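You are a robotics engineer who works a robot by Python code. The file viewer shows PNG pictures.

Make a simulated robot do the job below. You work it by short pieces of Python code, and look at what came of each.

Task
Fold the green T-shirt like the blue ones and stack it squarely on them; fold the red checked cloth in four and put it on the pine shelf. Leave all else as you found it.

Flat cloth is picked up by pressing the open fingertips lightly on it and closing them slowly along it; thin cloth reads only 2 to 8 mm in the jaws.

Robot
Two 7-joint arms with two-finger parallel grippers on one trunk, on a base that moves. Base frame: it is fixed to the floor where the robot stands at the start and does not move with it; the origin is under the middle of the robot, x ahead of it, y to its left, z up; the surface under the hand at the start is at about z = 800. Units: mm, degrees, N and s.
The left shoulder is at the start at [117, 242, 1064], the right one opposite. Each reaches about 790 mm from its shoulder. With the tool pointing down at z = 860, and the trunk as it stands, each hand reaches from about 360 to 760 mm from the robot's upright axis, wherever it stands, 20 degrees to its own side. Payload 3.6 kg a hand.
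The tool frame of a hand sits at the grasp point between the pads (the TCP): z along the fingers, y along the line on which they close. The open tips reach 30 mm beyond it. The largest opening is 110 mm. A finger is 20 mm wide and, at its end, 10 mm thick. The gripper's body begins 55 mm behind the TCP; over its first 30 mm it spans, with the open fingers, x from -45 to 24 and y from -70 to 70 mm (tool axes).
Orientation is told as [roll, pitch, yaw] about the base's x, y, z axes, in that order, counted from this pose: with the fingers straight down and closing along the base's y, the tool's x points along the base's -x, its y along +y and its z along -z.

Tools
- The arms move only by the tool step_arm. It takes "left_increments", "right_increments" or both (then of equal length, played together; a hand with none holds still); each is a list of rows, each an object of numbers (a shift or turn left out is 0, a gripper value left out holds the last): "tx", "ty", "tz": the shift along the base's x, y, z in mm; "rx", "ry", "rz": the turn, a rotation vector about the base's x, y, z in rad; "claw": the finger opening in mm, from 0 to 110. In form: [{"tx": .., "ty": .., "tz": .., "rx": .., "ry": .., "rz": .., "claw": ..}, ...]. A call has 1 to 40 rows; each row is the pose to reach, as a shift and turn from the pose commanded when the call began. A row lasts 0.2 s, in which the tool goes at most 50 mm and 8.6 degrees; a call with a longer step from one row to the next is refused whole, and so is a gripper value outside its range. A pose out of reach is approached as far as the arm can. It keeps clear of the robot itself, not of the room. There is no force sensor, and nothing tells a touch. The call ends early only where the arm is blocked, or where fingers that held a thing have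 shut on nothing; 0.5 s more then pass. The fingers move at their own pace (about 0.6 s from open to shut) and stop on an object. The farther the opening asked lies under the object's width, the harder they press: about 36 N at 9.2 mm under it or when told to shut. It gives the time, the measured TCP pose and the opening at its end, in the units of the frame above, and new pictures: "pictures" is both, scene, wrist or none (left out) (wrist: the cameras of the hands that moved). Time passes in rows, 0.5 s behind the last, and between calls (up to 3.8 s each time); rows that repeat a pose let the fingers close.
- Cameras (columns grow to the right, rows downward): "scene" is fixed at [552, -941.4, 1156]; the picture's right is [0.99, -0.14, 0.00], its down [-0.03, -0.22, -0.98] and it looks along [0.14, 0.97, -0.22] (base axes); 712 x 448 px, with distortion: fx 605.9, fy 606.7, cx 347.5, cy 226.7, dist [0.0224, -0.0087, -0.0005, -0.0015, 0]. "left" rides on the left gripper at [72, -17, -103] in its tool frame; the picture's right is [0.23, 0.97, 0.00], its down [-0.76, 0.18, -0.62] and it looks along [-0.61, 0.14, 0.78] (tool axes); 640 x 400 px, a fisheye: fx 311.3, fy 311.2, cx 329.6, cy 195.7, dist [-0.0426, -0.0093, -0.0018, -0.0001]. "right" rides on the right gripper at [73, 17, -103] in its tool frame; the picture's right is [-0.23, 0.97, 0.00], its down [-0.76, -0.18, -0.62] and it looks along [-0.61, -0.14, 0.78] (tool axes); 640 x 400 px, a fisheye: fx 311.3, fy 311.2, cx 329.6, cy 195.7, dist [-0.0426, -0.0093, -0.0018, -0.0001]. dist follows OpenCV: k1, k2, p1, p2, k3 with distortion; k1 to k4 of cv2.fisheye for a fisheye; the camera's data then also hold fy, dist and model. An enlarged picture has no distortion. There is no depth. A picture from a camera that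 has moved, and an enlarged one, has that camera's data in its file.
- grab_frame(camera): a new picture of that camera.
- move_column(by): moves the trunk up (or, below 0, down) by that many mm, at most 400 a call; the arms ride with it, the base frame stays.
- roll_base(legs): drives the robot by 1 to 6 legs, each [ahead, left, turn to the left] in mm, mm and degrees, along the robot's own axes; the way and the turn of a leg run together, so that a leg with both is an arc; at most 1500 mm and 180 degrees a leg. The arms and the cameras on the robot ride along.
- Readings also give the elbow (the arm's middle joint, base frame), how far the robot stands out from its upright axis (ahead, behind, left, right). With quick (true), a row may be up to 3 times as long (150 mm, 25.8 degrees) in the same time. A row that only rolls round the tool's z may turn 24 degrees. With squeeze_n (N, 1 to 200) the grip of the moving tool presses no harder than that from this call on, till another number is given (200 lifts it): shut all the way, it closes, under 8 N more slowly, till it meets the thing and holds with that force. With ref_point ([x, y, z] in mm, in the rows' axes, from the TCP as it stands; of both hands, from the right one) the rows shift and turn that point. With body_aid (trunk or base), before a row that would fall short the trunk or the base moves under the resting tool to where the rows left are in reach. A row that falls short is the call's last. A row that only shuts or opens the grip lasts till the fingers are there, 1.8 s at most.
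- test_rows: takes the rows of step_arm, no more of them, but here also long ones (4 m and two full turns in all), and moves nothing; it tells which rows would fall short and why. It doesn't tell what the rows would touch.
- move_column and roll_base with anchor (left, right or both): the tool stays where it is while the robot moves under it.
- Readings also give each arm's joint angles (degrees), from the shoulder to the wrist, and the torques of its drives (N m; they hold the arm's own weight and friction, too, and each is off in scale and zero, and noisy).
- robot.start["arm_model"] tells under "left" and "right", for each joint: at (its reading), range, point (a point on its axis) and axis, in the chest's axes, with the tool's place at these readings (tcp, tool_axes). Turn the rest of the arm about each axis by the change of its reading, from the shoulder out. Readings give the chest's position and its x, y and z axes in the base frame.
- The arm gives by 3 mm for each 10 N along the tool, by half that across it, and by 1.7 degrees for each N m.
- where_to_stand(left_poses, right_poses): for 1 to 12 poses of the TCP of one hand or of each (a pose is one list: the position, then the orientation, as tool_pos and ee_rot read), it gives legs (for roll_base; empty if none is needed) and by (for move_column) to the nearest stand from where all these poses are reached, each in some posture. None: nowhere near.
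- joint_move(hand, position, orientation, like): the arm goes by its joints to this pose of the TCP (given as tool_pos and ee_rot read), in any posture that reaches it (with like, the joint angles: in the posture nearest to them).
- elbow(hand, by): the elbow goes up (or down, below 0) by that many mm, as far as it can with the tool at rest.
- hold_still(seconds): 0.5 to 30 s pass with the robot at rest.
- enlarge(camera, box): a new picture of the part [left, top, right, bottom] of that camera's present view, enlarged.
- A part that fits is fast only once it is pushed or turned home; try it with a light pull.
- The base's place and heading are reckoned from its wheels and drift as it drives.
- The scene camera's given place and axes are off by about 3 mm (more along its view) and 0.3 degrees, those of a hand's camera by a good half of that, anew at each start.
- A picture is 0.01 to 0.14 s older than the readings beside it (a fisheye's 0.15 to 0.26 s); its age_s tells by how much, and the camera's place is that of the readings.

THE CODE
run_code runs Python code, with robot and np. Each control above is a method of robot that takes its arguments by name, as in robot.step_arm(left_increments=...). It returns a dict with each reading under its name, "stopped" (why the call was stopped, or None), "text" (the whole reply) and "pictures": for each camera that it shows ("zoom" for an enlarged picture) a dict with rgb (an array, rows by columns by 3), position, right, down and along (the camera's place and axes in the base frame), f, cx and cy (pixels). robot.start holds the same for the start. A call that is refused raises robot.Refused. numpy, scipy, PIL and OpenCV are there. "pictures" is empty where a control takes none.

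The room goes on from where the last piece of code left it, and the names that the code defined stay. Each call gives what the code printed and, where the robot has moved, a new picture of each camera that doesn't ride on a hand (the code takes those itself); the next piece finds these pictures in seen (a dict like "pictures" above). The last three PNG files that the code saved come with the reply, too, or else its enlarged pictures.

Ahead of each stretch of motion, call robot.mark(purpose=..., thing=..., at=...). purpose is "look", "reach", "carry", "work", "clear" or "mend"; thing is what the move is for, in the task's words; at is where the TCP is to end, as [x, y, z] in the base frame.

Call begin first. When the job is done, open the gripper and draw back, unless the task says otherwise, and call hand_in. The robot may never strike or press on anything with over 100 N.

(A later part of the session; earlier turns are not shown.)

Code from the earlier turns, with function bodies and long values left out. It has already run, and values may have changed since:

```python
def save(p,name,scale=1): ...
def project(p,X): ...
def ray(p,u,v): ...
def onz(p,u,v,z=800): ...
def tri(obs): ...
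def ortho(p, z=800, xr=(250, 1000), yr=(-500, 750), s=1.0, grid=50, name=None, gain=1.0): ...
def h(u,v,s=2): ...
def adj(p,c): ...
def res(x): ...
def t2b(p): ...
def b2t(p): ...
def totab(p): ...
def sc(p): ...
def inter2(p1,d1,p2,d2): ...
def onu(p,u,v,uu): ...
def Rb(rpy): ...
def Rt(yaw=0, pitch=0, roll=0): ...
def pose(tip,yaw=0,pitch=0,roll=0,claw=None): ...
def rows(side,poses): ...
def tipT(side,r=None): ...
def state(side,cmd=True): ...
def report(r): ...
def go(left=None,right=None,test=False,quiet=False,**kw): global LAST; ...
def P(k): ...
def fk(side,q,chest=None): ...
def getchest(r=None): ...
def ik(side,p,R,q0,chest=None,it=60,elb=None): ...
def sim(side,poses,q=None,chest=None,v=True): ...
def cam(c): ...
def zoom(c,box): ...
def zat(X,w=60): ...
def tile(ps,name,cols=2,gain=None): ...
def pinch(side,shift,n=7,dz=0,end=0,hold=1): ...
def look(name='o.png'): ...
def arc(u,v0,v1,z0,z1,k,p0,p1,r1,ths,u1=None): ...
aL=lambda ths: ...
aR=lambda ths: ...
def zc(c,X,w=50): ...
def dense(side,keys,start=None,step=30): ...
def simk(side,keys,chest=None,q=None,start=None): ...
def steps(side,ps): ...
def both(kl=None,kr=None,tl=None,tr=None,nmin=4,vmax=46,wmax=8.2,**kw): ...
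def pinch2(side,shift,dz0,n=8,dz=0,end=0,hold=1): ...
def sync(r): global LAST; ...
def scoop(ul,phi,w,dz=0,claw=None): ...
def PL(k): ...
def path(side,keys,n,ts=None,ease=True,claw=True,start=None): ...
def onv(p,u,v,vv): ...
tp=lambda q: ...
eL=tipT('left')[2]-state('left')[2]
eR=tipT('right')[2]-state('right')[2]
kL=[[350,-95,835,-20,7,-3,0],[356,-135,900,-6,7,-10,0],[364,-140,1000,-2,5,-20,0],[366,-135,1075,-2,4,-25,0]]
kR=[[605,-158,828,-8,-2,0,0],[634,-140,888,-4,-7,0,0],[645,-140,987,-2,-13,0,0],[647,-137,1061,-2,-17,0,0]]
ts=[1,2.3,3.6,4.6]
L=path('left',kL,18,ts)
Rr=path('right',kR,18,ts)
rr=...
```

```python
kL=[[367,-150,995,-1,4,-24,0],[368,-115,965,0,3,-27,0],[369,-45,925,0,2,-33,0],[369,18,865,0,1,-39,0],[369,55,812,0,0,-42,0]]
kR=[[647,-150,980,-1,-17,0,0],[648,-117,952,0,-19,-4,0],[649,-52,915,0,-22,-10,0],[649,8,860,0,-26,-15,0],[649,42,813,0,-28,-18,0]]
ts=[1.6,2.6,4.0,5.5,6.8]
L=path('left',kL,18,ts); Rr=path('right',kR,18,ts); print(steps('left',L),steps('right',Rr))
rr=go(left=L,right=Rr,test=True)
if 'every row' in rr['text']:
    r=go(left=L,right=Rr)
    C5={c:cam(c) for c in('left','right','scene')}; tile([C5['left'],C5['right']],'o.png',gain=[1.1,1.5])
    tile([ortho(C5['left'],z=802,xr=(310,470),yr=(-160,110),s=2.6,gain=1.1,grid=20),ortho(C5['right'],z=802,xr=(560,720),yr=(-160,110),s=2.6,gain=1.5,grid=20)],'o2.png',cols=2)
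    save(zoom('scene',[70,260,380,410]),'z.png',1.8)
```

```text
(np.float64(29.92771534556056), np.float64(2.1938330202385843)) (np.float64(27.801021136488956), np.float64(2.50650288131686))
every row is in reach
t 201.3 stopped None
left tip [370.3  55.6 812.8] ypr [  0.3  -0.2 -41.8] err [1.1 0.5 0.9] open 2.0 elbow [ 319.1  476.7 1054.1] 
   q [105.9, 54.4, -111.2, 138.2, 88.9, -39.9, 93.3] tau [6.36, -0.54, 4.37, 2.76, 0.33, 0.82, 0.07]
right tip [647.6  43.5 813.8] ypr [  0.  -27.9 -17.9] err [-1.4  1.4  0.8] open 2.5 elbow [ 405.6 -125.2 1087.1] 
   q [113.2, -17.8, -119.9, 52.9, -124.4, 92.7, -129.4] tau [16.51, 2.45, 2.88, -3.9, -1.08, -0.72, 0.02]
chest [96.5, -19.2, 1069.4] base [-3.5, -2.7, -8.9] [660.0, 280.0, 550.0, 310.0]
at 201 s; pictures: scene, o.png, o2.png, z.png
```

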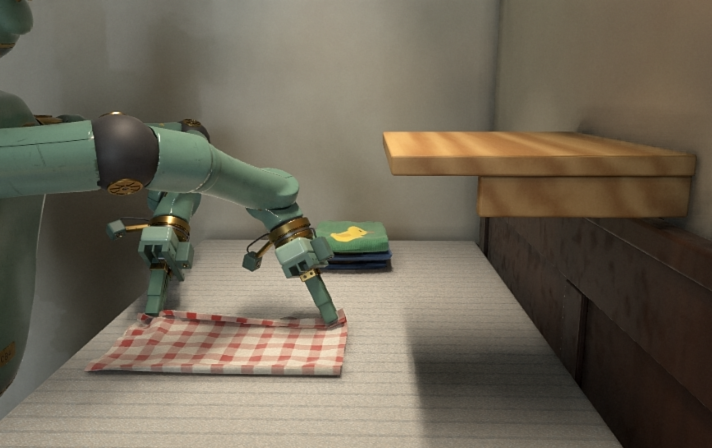

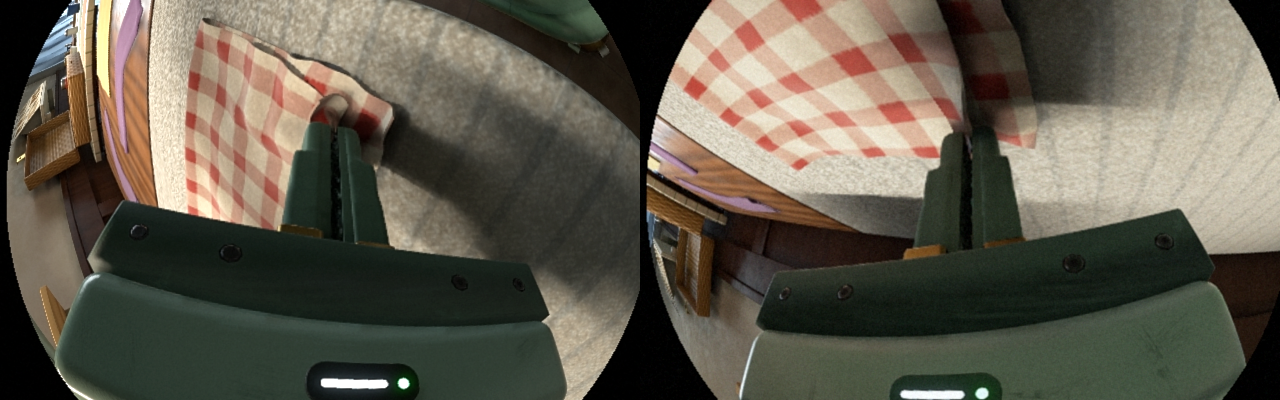

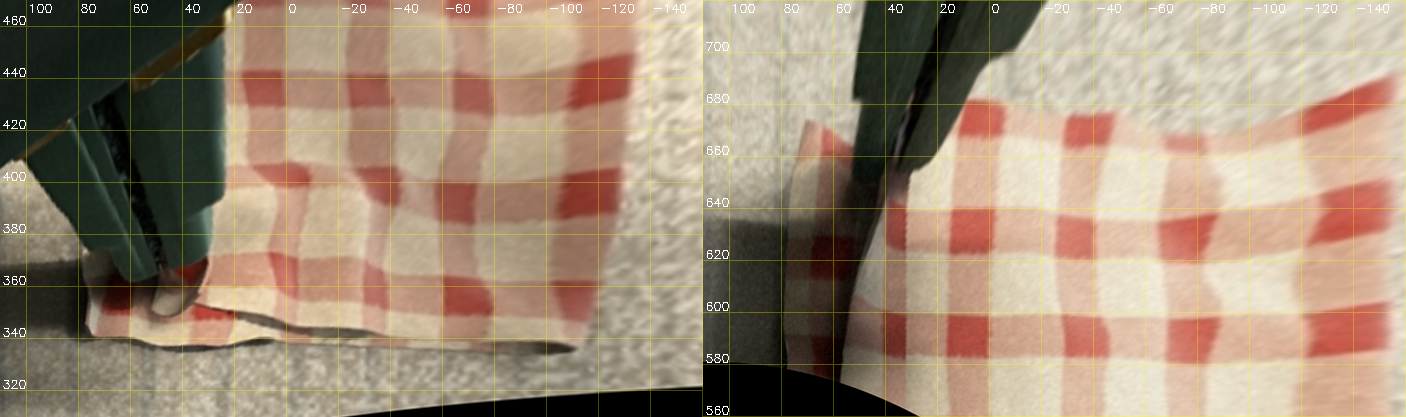

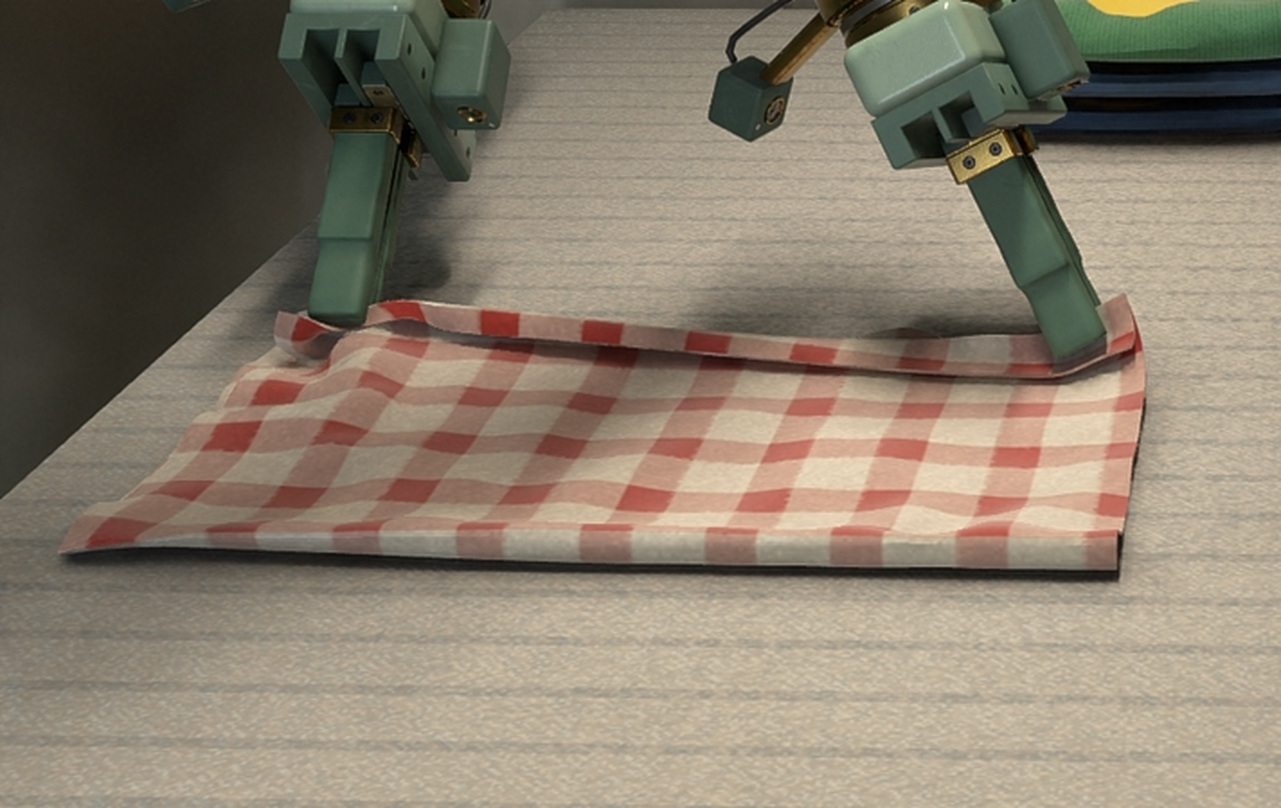

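```python
sl=[(56,812,-40,0),(57,813,-36,8),(59,813,-28,16),(63,811,-20,16),(70,809,-13,16),(79,807.5,-6,16),(89,807,-2,16),(99,808,0,16),(108,820,0,20),(112,848,0,24),(108,878,0,28)]
sr=[(43,813,-17,0),(44,813,-15,8),(47,813,-12,16),(53,812,-8,16),(62,811,-5,16),(73,810.5,-2,16),(85,810,0,16),(97,811,1,16),(106,824,2,20),(106,852,2,24),(95,882,2,28)]
L=[P([372,v,z,0,0,ro,c]) for v,z,ro,c in sl]; Rr=[P([646-[0,0,0,0,0,0,0,0,2,10,28][i],v,z,0,-28,ro,c]) for i,(v,z,ro,c) in enumerate(sr)]
rr=go(left=L,right=Rr,test=True)
if 'every row' in rr['text']:
    robot.mark(purpose='clear',thing='red checked cloth',at=list(map(float,Rr[-1][0])))
    r=go(left=L,right=Rr)
    C6={c:cam(c) for c in('left','right','scene')}
    tile([ortho(C6[c],z=803,xr=(300,710),yr=(-160,130),s=1.7,gain=g) for c,g in(('scene',1),('left',1.1),('right',1.5))],'o2.png',cols=3)
    save(zoom('scene',[70,260,380,410]),'z.png',1.8)
```

```text
every row is in reach
t 204.0 stopped None
left tip [371.4 109.1 878. ] ypr [0.  0.  0.2] err [-0.6  0.9  0. ] open 28.2 elbow [ 357.2  374.6 1210. ] 
   q [139.4, 30.5, -116.1, 134.2, 128.7, -77.6, 115.1] tau [7.08, -1.02, 4.51, -2.28, -0.03, 0.15, 0.09]
right tip [617.5  96.  881.7] ypr [  0.2 -28.    2. ] err [-0.5  0.9 -0.3] open 28.5 elbow [ 417.5 -179.9 1128. ] 
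   q [119.2, -6.6, -105.8, 72.8, -124.2, 83.8, -121.2] tau [16.27, 2.29, 5.23, -2.55, -0.39, -0.33, -0.04]
chest [96.4, -19.2, 1069.5] base [-3.6, -2.7, -8.9] [630.0, 280.0, 450.0, 300.0]
at 204 s; pictures: scene, o2.png, z.png
```

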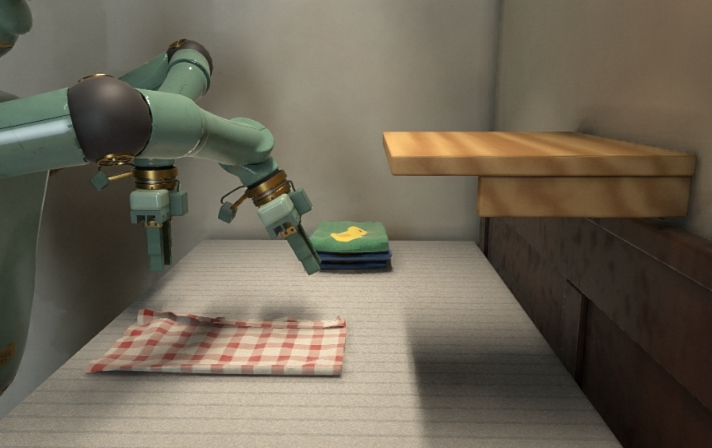

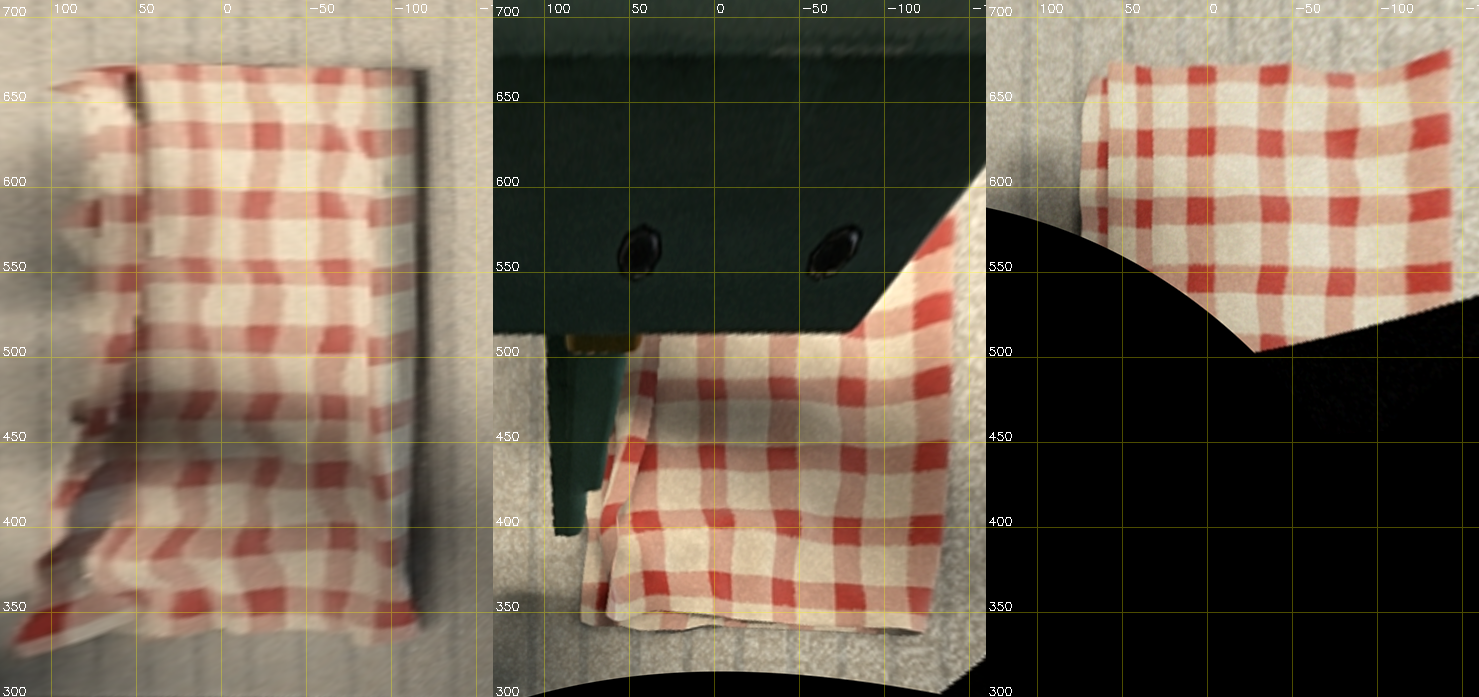

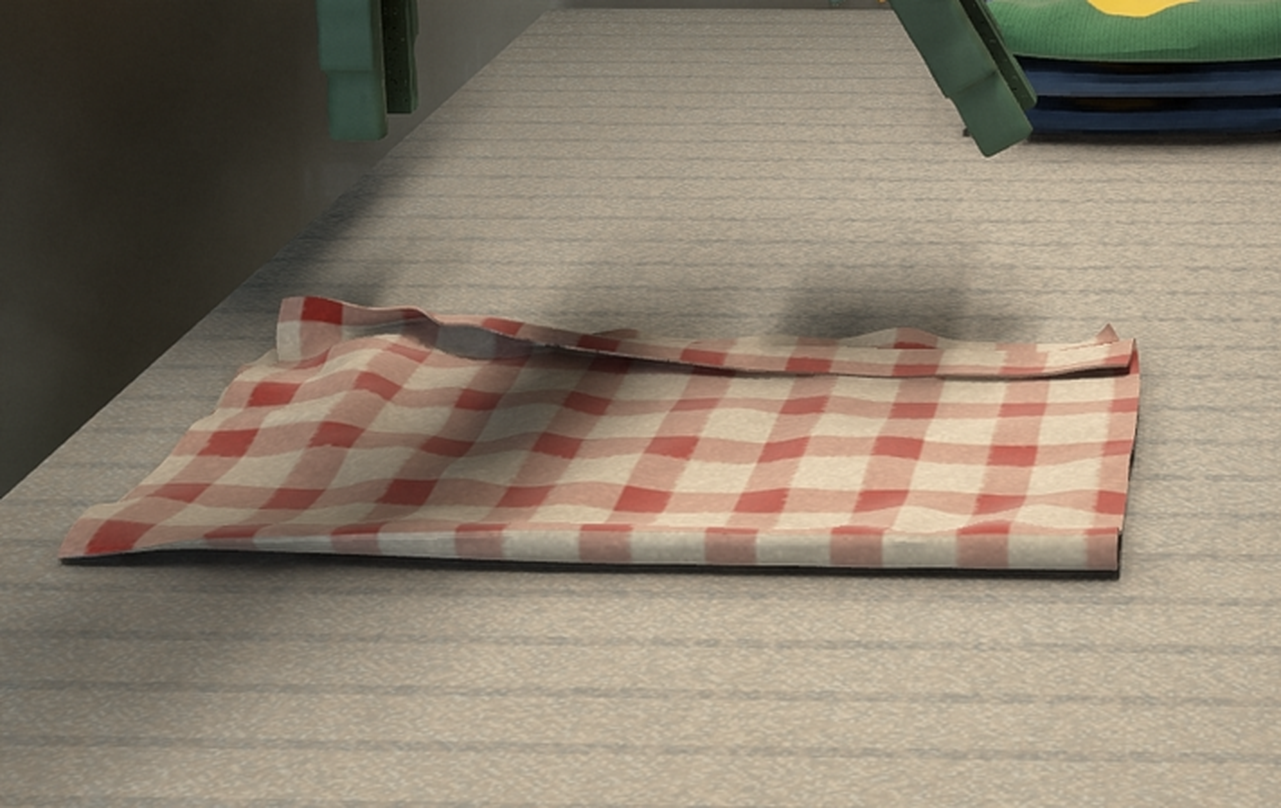

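```python
za=zoom('left',[230,60,420,230]); zb=zoom('right',[250,0,420,140])
tile([za,zb],'o.png',gain=[1.2,1.6])
tile([ortho(C6['left'],z=806,xr=(330,520),yr=(0,110),s=4,gain=1.1,grid=20),ortho(C6['right'],z=806,xr=(500,690),yr=(0,110),s=4,gain=1.5,grid=20)],'o2.png')
save(zoom('scene',[125,295,245,345]),'z.png',1.8)
```

```text
at 204 s; pictures: o.png, o2.png, z.png
```

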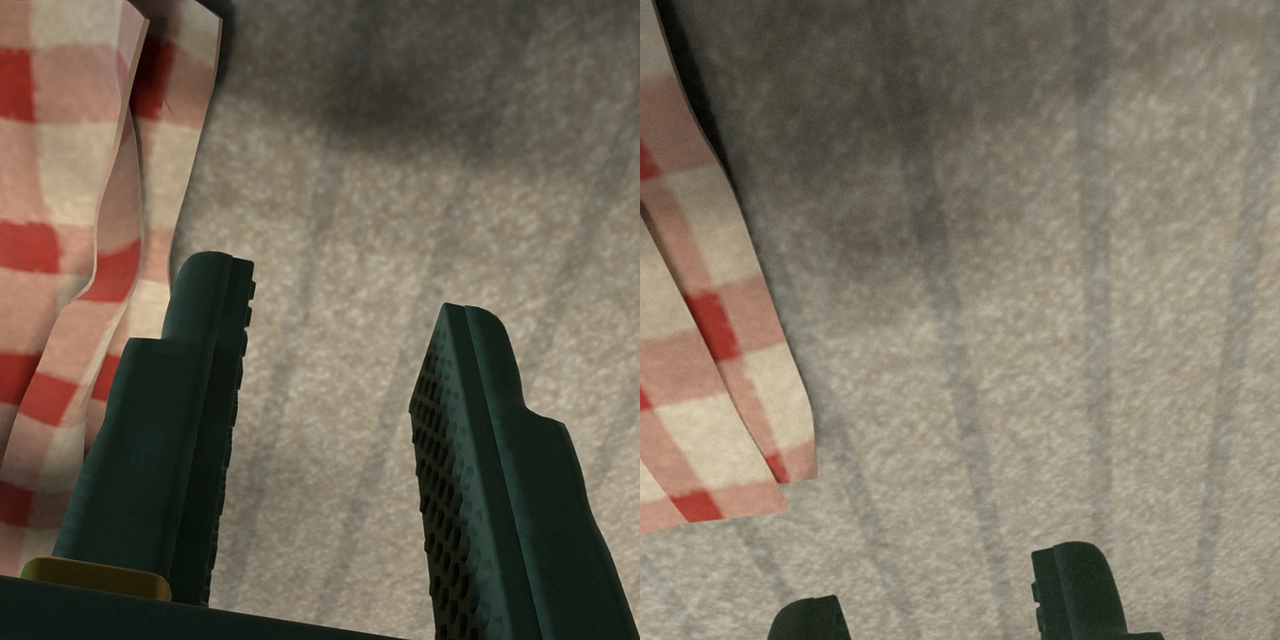

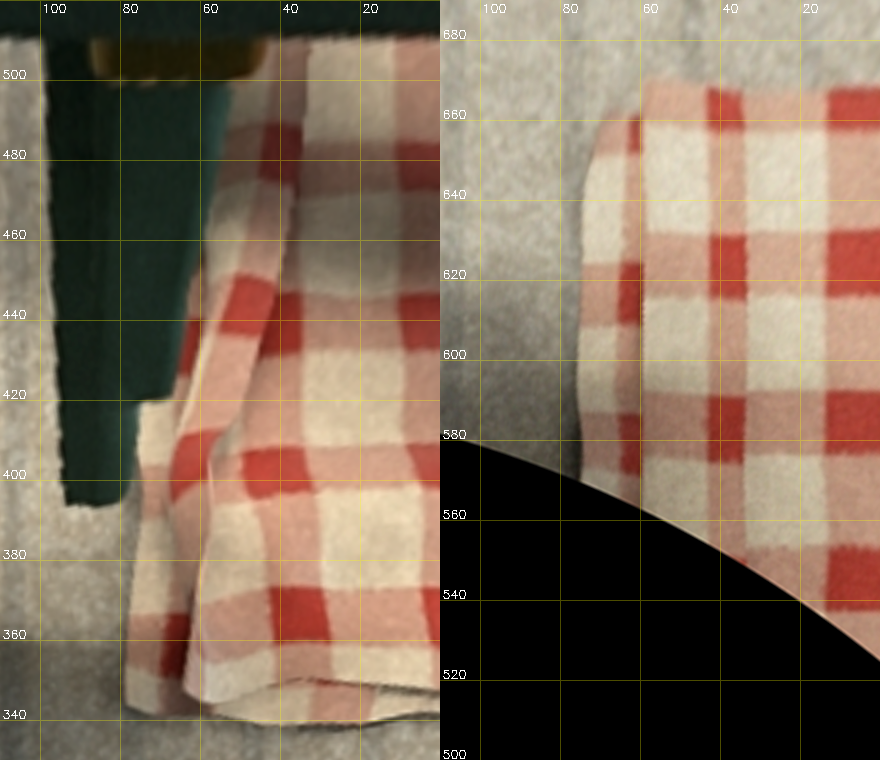

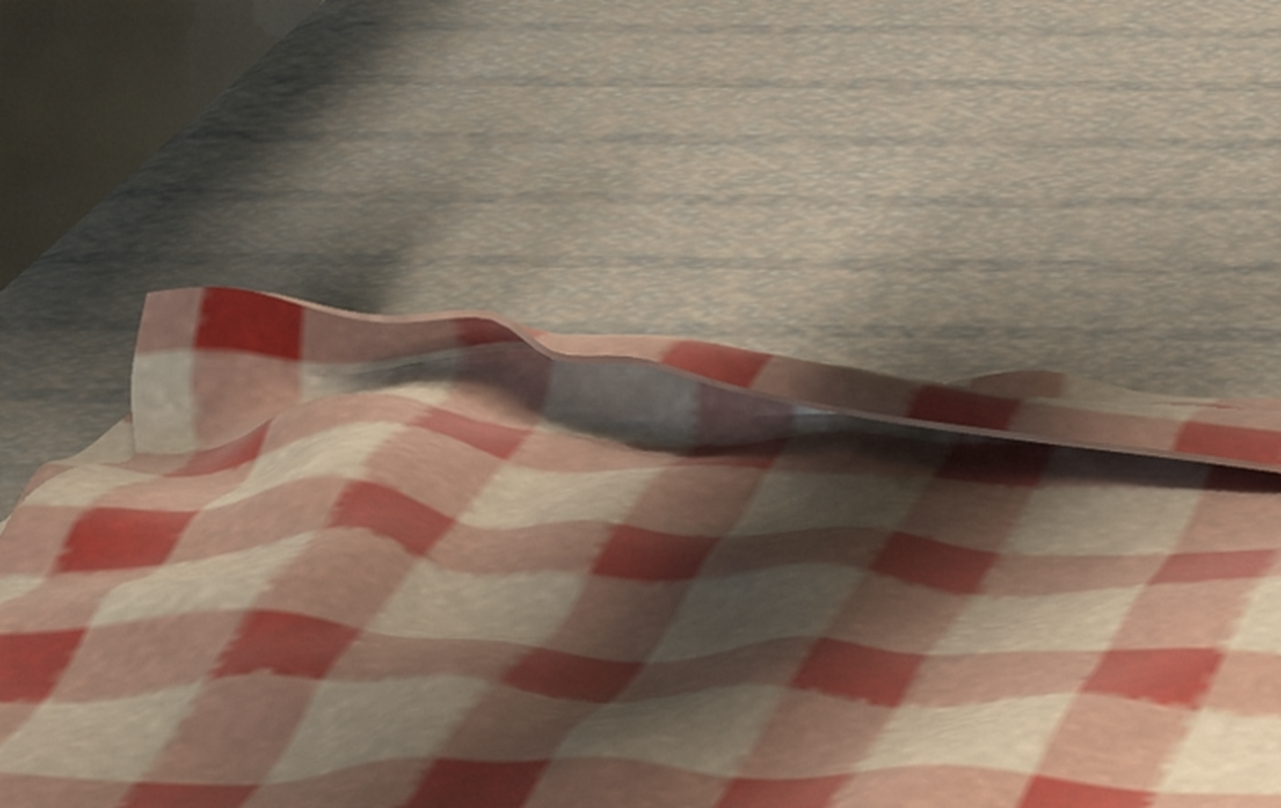

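```python
kL=[[366,70,865,-25,3,0,12],[360,43,835,-45,4,0,0],[360,43,812,-45,4,0,0]]
kR=[[560,-40,895,-30,-15,0,32],[510,-140,885,-68,0,0,36],[504,-175,870,-90,6,0,38]]
L,Rr=both(kL,kR,[4,8,11],[4,8,11],nmin=10)
pl=[[366,50,809],[376,57,808],[392,58,808],[410,56,807.5]]+[[u,54,807] for u in range(428,680,18)]
L2=[P(k+[-45,max(0,4-i),0,0]) if k[0]<600 else P(k+[-45,-(k[0]-600)/12,(k[0]-600)/12,0]) for i,k in enumerate(pl)]
L2+=[P([682,60,815,-45,-7,7,0]),P([678,72,838,-48,-7,8,0]),P([660,88,865,-55,-7,7,10]),P([630,100,882,-62,-7,6,20])]
rr=go(left=L+L2,right=Rr+[Rr[-1]]*len(L2),test=True); print(len(L),len(L2))
if 'every row' in rr['text']:
    robot.mark(purpose='mend',thing='red checked cloth',at=list(map(float,L2[-5][0])))
    r=go(left=L+L2[:9],right=Rr+[Rr[-1]]*9)
    tile([zoom('left',[200,20,460,230]),cam('left')],'o.png',gain=[1.2,1.2])
    save(zoom('scene',[110,270,360,390]),'z.png',1.8)
```

```text
Traceback (most recent call last):
  File "code78", line 8, in <module>
    rr=go(left=L+L2,right=Rr+[Rr[-1]]*len(L2),test=True); print(len(L),len(L2))
  File "code8", line 38, in go
    r=robot.test_rows(**a); print(r['text']); return r
Refused: the rows must be a list of 1 to 40 entries
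at 204 s; pictures: none, as the robot has not moved
```

```python
print(len(L),len(L2))
rr=go(left=L+L2[::3],right=Rr+[Rr[-1]]*len(L2[::3]),test=True)
if 'every row' in rr['text']:
    robot.mark(purpose='mend',thing='red checked cloth',at=list(map(float,L2[-5][0])))
    r=go(left=L+L2[:9],right=Rr+[Rr[-1]]*9)
    tile([zoom('left',[200,20,460,230]),cam('left')],'o.png',gain=[1.2,1.2])
    save(zoom('scene',[110,270,360,390]),'z.png',1.8)
```

```text
19 22
every row is in reach
t 209.9 stopped None
left tip [500.3  54.8 807.1] ypr [-45.2   0.1  -0.1] err [0.3 0.8 0.1] open 0.0 elbow [ 414.9  319.2 1110.1] 
   q [116.2, 19.9, -109.4, 101.0, 122.3, -86.5, 58.2] tau [10.66, 0.37, 6.57, -0.89, -0.06, 0.26, 0.1]
right tip [ 504.6 -175.   870.3] ypr [-89.9   6.   -0.1] err [0.6 0.  0.3] open 37.5 elbow [ 355.8 -446.4 1094.8] 
   q [113.8, 45.5, -95.3, 110.5, -112.7, 99.8, -56.2] tau [13.79, -0.56, 6.28, -1.23, 0.0, -0.25, -0.05]
chest [96.6, -19.4, 1069.4] base [-3.5, -2.7, -8.9] [560.0, 280.0, 390.0, 510.0]
at 210 s; pictures: scene, o.png, z.png
```

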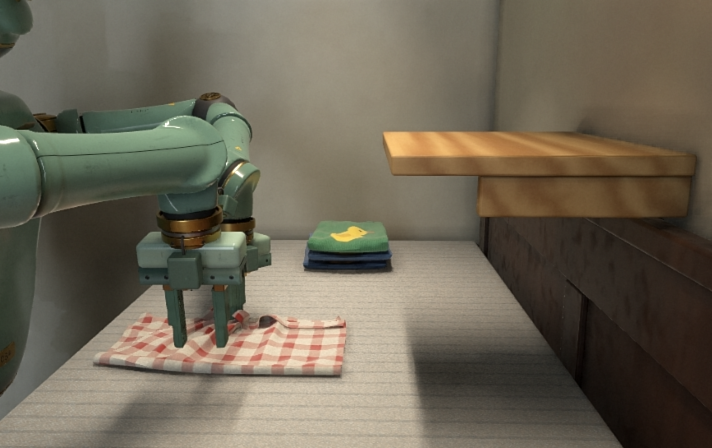

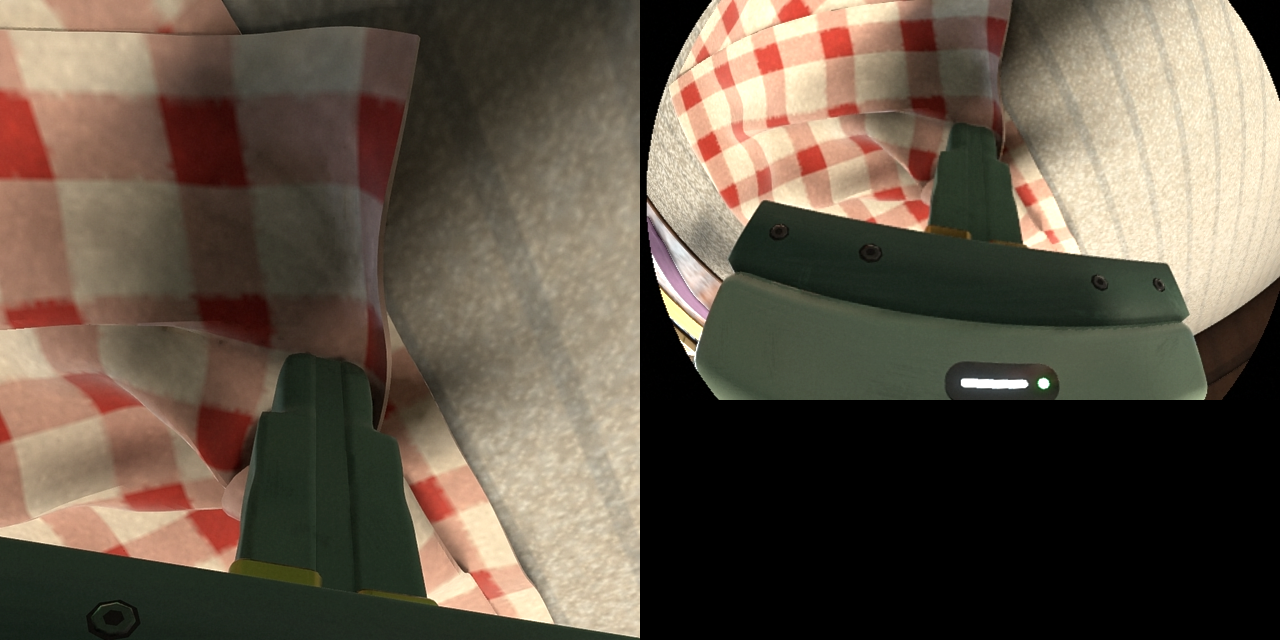

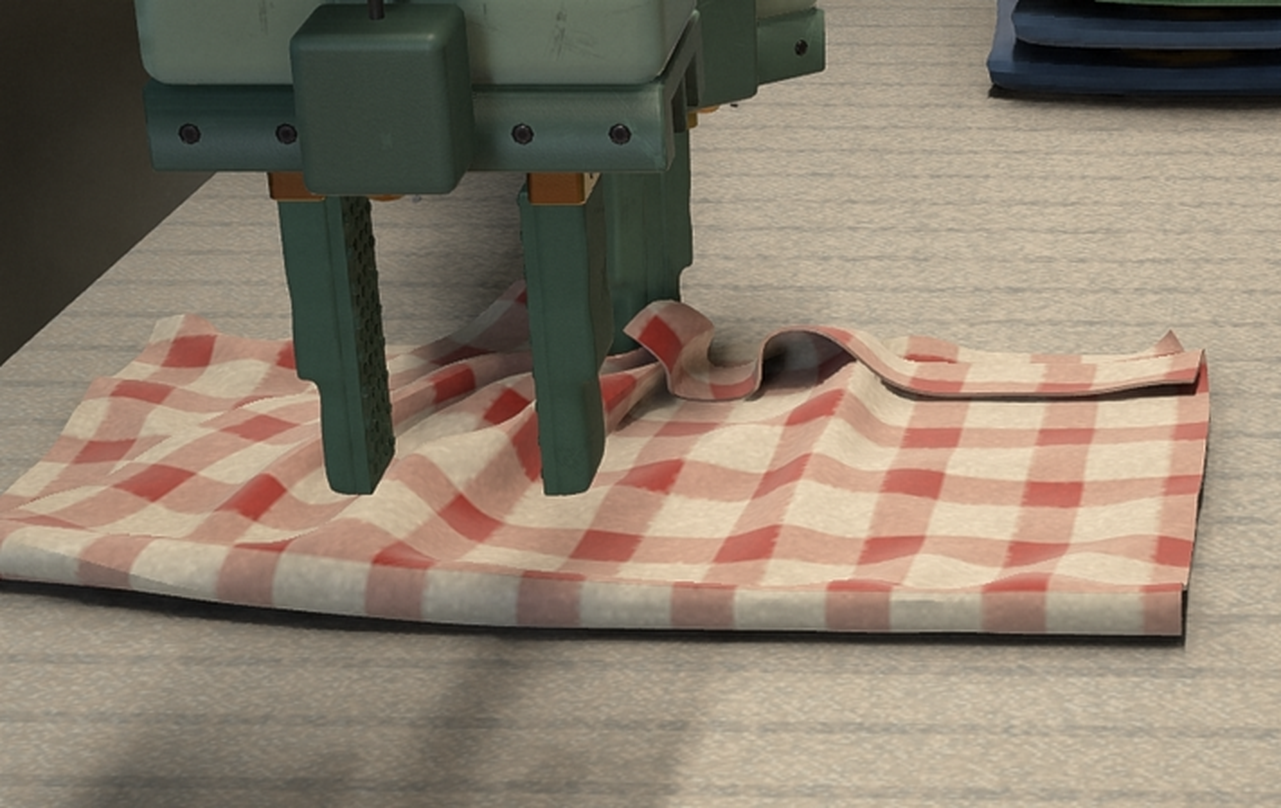

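```python
C7={c:cam(c) for c in('left','right','scene')}; zl=zoom('left',[200,20,460,230]); zs=zoom('scene',[90,280,250,380])
tile([ortho(C7[c],z=806,xr=(300,710),yr=(-160,130),s=1.7,gain=g) for c,g in(('scene',1),('left',1.1),('right',1.5))],'o2.png',cols=3)
save(zs,'z.png',1.8)
for z in (805,815,825): print(onz(zl,419,35,z))
```

```text
[448.2 107.4 805. ]
[447.3 106.4 815. ]
[446.4 105.4 825. ]
at 210 s; pictures: o2.png, z.png
```

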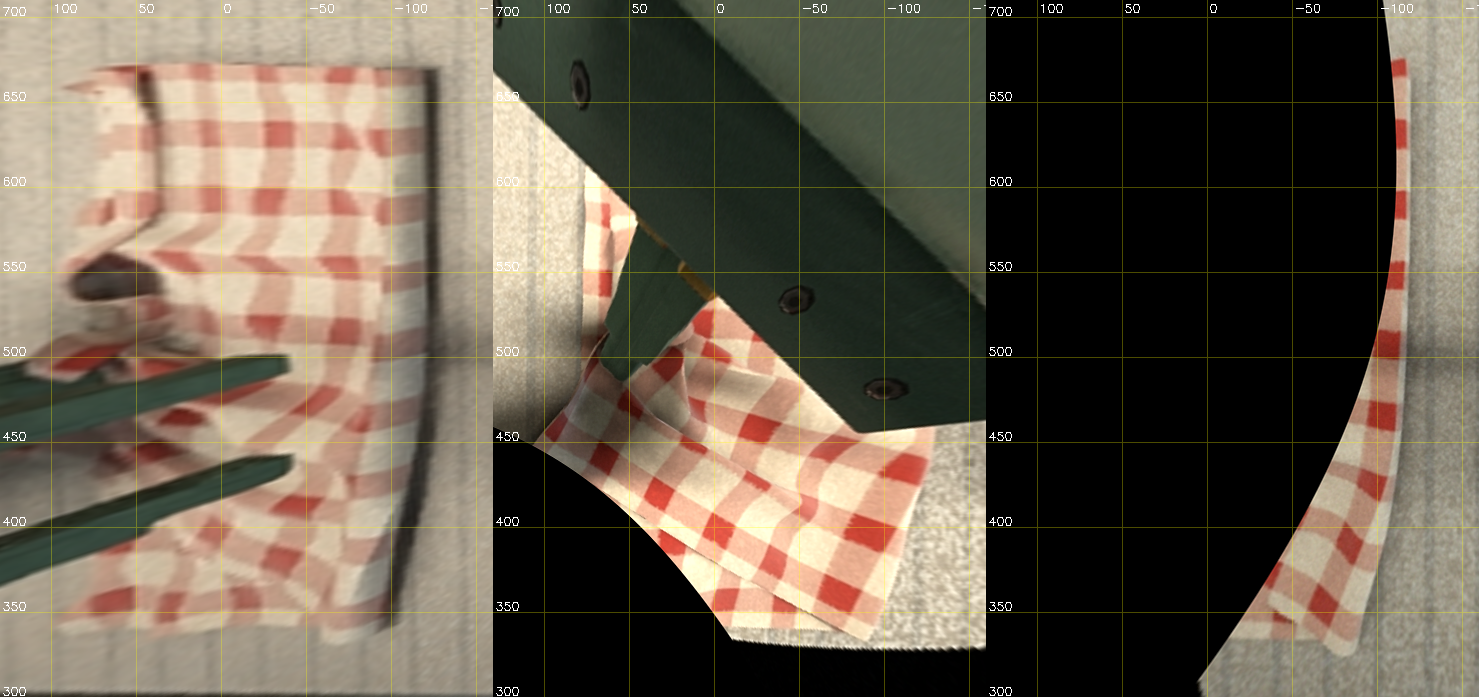

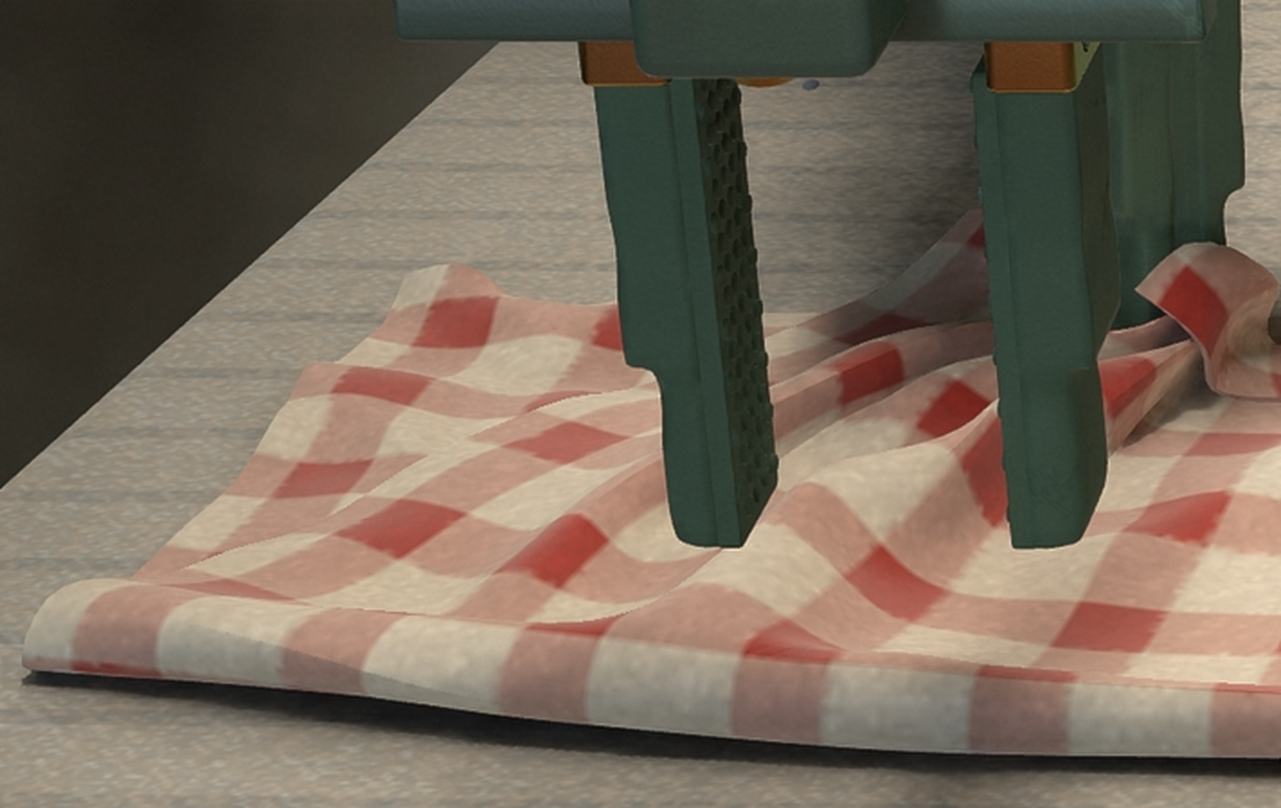

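```python
kL=[[496,58,826,-45,0,-3,0],[488,95,868,-40,0,-25,14],[474,138,856,-30,0,-55,26]]
kR=[[560,-140,880,-60,-4,0,40],[635,-30,870,-18,-20,0,40],[655,47,838,0,-25,0,40]]
L,Rr=both(kL,kR,[2.5,6.5,11],[3.5,7.5,11],nmin=10)
rr=go(left=L,right=Rr,test=True); print(len(L))
if 'every row' in rr['text']:
    robot.mark(purpose='mend',thing='red checked cloth',at=list(map(float,L[-1][0])))
    r=go(left=L,right=Rr)
    za=zoom('left',[180,10,420,200]); zb=zoom('right',[230,20,450,200]); zs=zoom('scene',[150,280,270,350])
    tile([za,zb],'o.png',gain=[1.2,1.6]); save(zs,'z.png',1.8)
    C8={c:cam(c) for c in('left','right')}
    tile([ortho(C8['left'],z=812,xr=(380,540),yr=(10,160),s=4,gain=1.1,grid=20),ortho(C8['right'],z=806,xr=(550,710),yr=(-20,130),s=4,gain=1.5,grid=20)],'o2.png')
```

```text
every row is in reach
22
t 215.0 stopped None
left tip [474.  138.5 856.1] ypr [-29.9  -0.3 -54.9] err [-0.1  0.6  0.1] open 24.0 elbow [ 328.6  462.4 1014.2] 
   q [91.5, 50.8, -84.6, 92.4, 163.5, -92.5, 29.7] tau [9.67, 1.16, 6.31, 0.51, 0.44, 0.49, 0.09]
right tip [655.2  47.4 837.6] ypr [ -0.2 -25.1  -0.1] err [ 0.2  0.5 -0.4] open 40.5 elbow [ 426.  -200.8 1096.9] 
   q [113.1, -2.8, -107.5, 67.0, -124.0, 81.2, -128.2] tau [16.72, 0.63, 4.72, -1.92, -0.45, -0.44, -0.04]
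chest [96.2, -19.2, 1070.6] base [-3.5, -2.7, -8.9] [670.0, 280.0, 530.0, 300.0]
at 215 s; pictures: scene, o.png, z.png, o2.png
```

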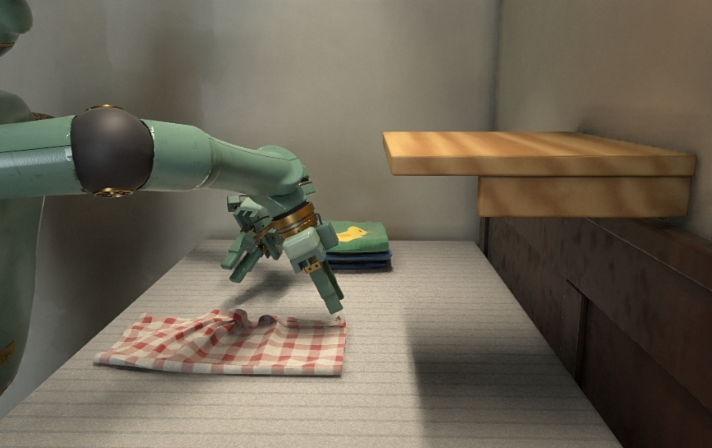

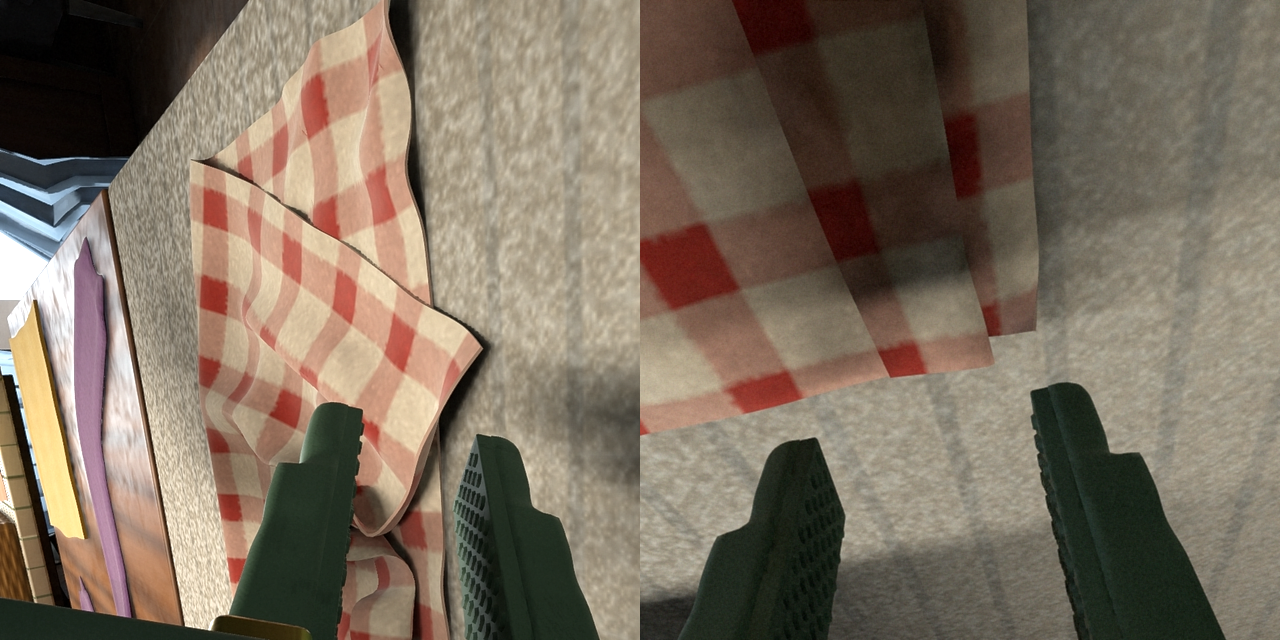

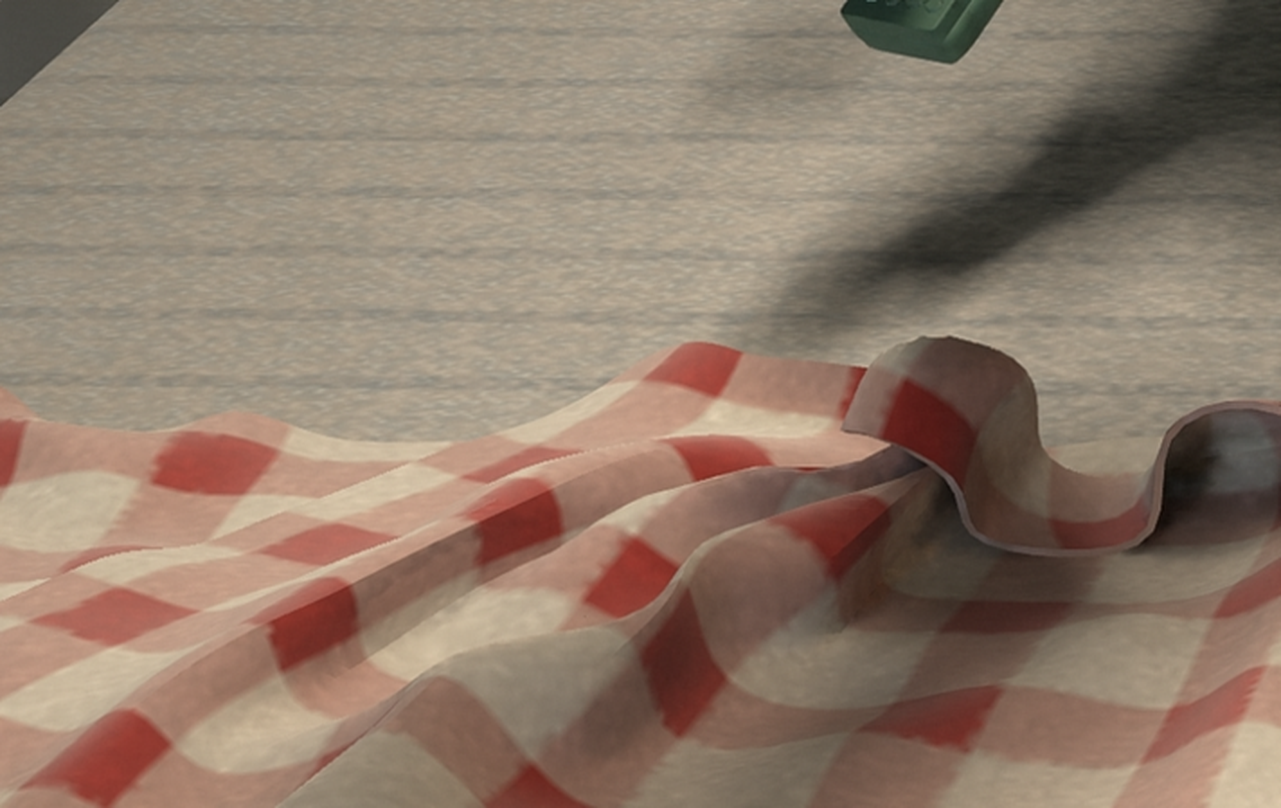

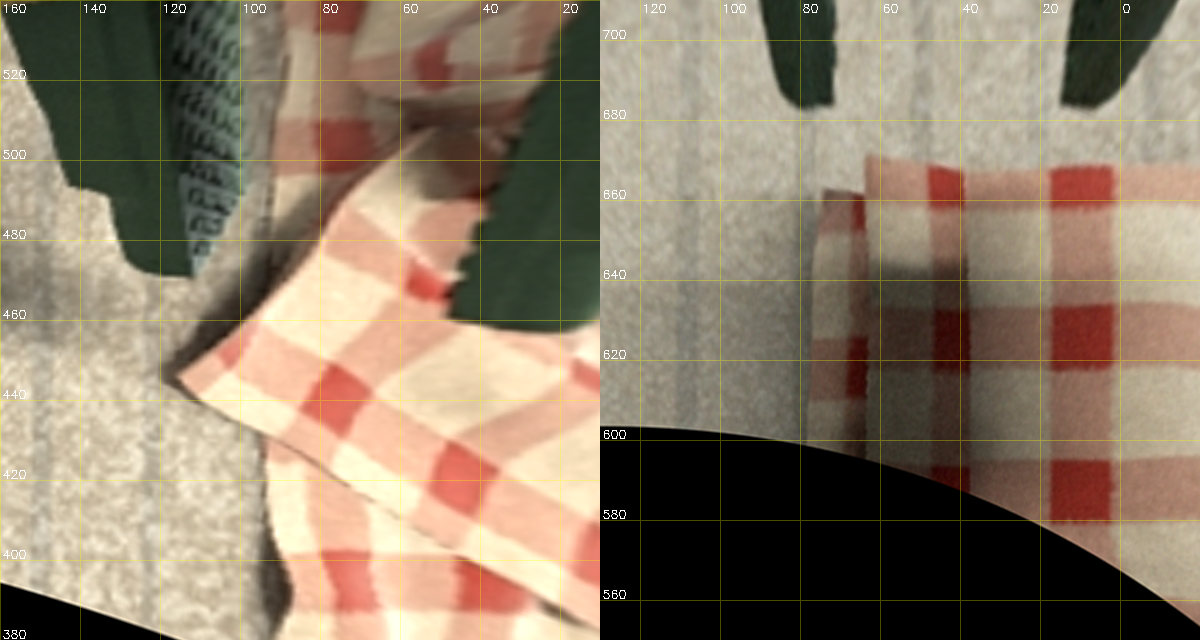

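```python
print(state('left'),state('right'))
```

```text
[474. 138. 856. -30.   0. -55.  26.] [655.  47. 838.   0. -25.  -0.  40.]
at 215 s; pictures: none, as the robot has not moved
```

```python
L=cam('left');Rr=cam('right');S=cam('scene')
tile([L,Rr,S,zat(np.array([500,0,810]),110)],'a.png',gain=[1.1,1.6,1.1,1.1])
tile([ortho(L,803,(280,760),(-180,220),1.6,50,gain=1.1),ortho(Rr,803,(280,760),(-180,220),1.6,50,gain=1.7)],'b.png')
```

```text
at 215 s; pictures: a.png, b.png
```

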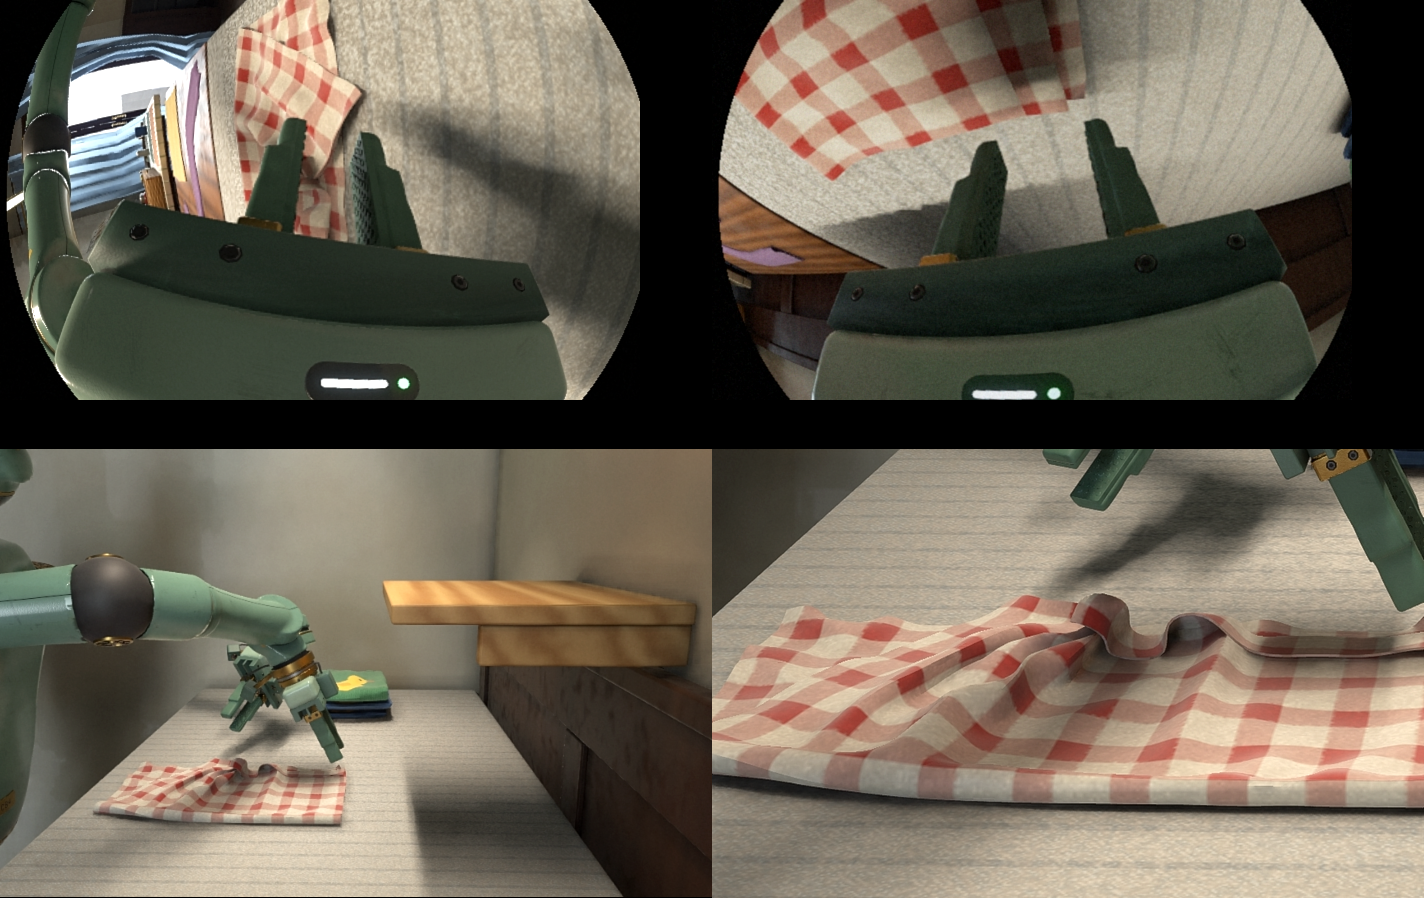

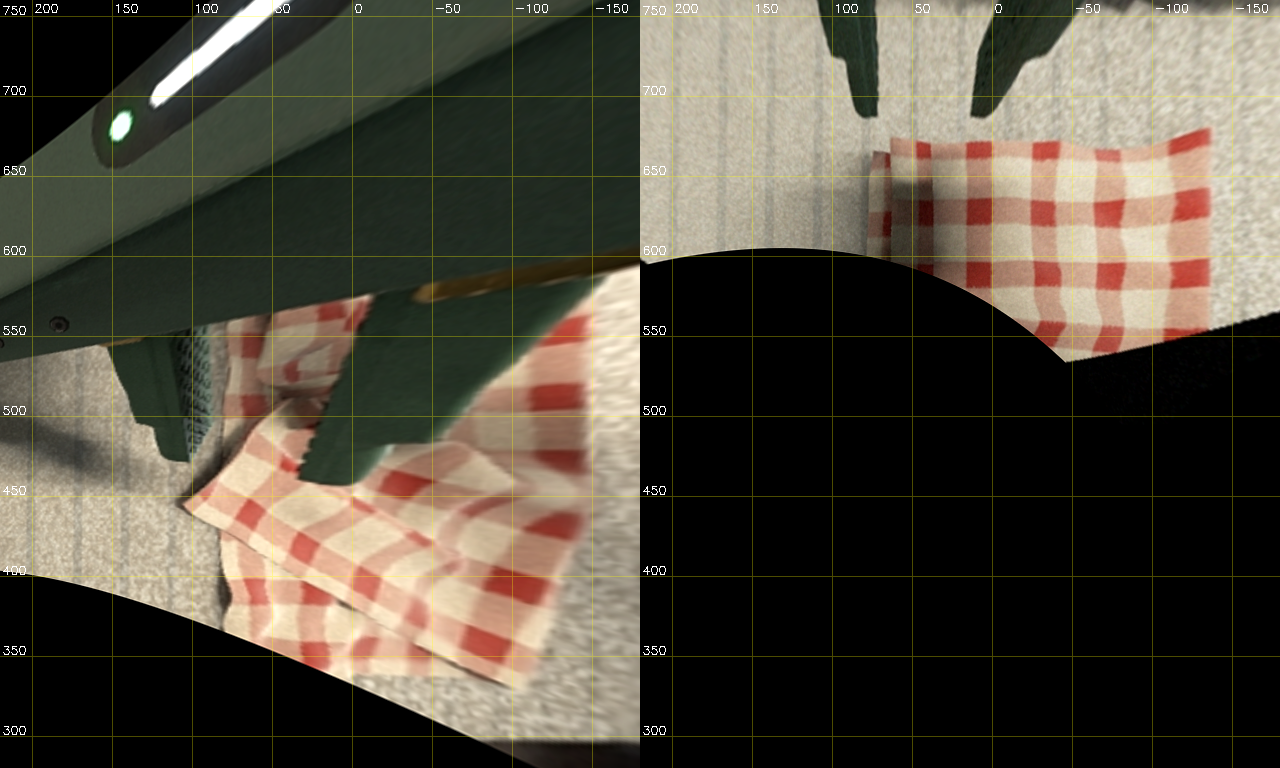

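```python
z1=zoom('left',[270,40,420,190]); z2=zoom('right',[290,30,420,160]); z3=zat(np.array([450,90,812]),40); z4=zat(np.array([640,50,812]),40)
tile([z1,z2,z3,z4],'a.png',gain=[1.1,1.7,1.1,1.1])
print(z1['rgb'].shape,z2['rgb'].shape,z3['rgb'].shape, L['position'],Rr['position'])
```

```text
(640, 640, 3) (640, 640, 3) (449, 712, 3) [459.5 260.9 947. ] [533.7  65.3 928. ]
at 215 s; pictures: a.png
```

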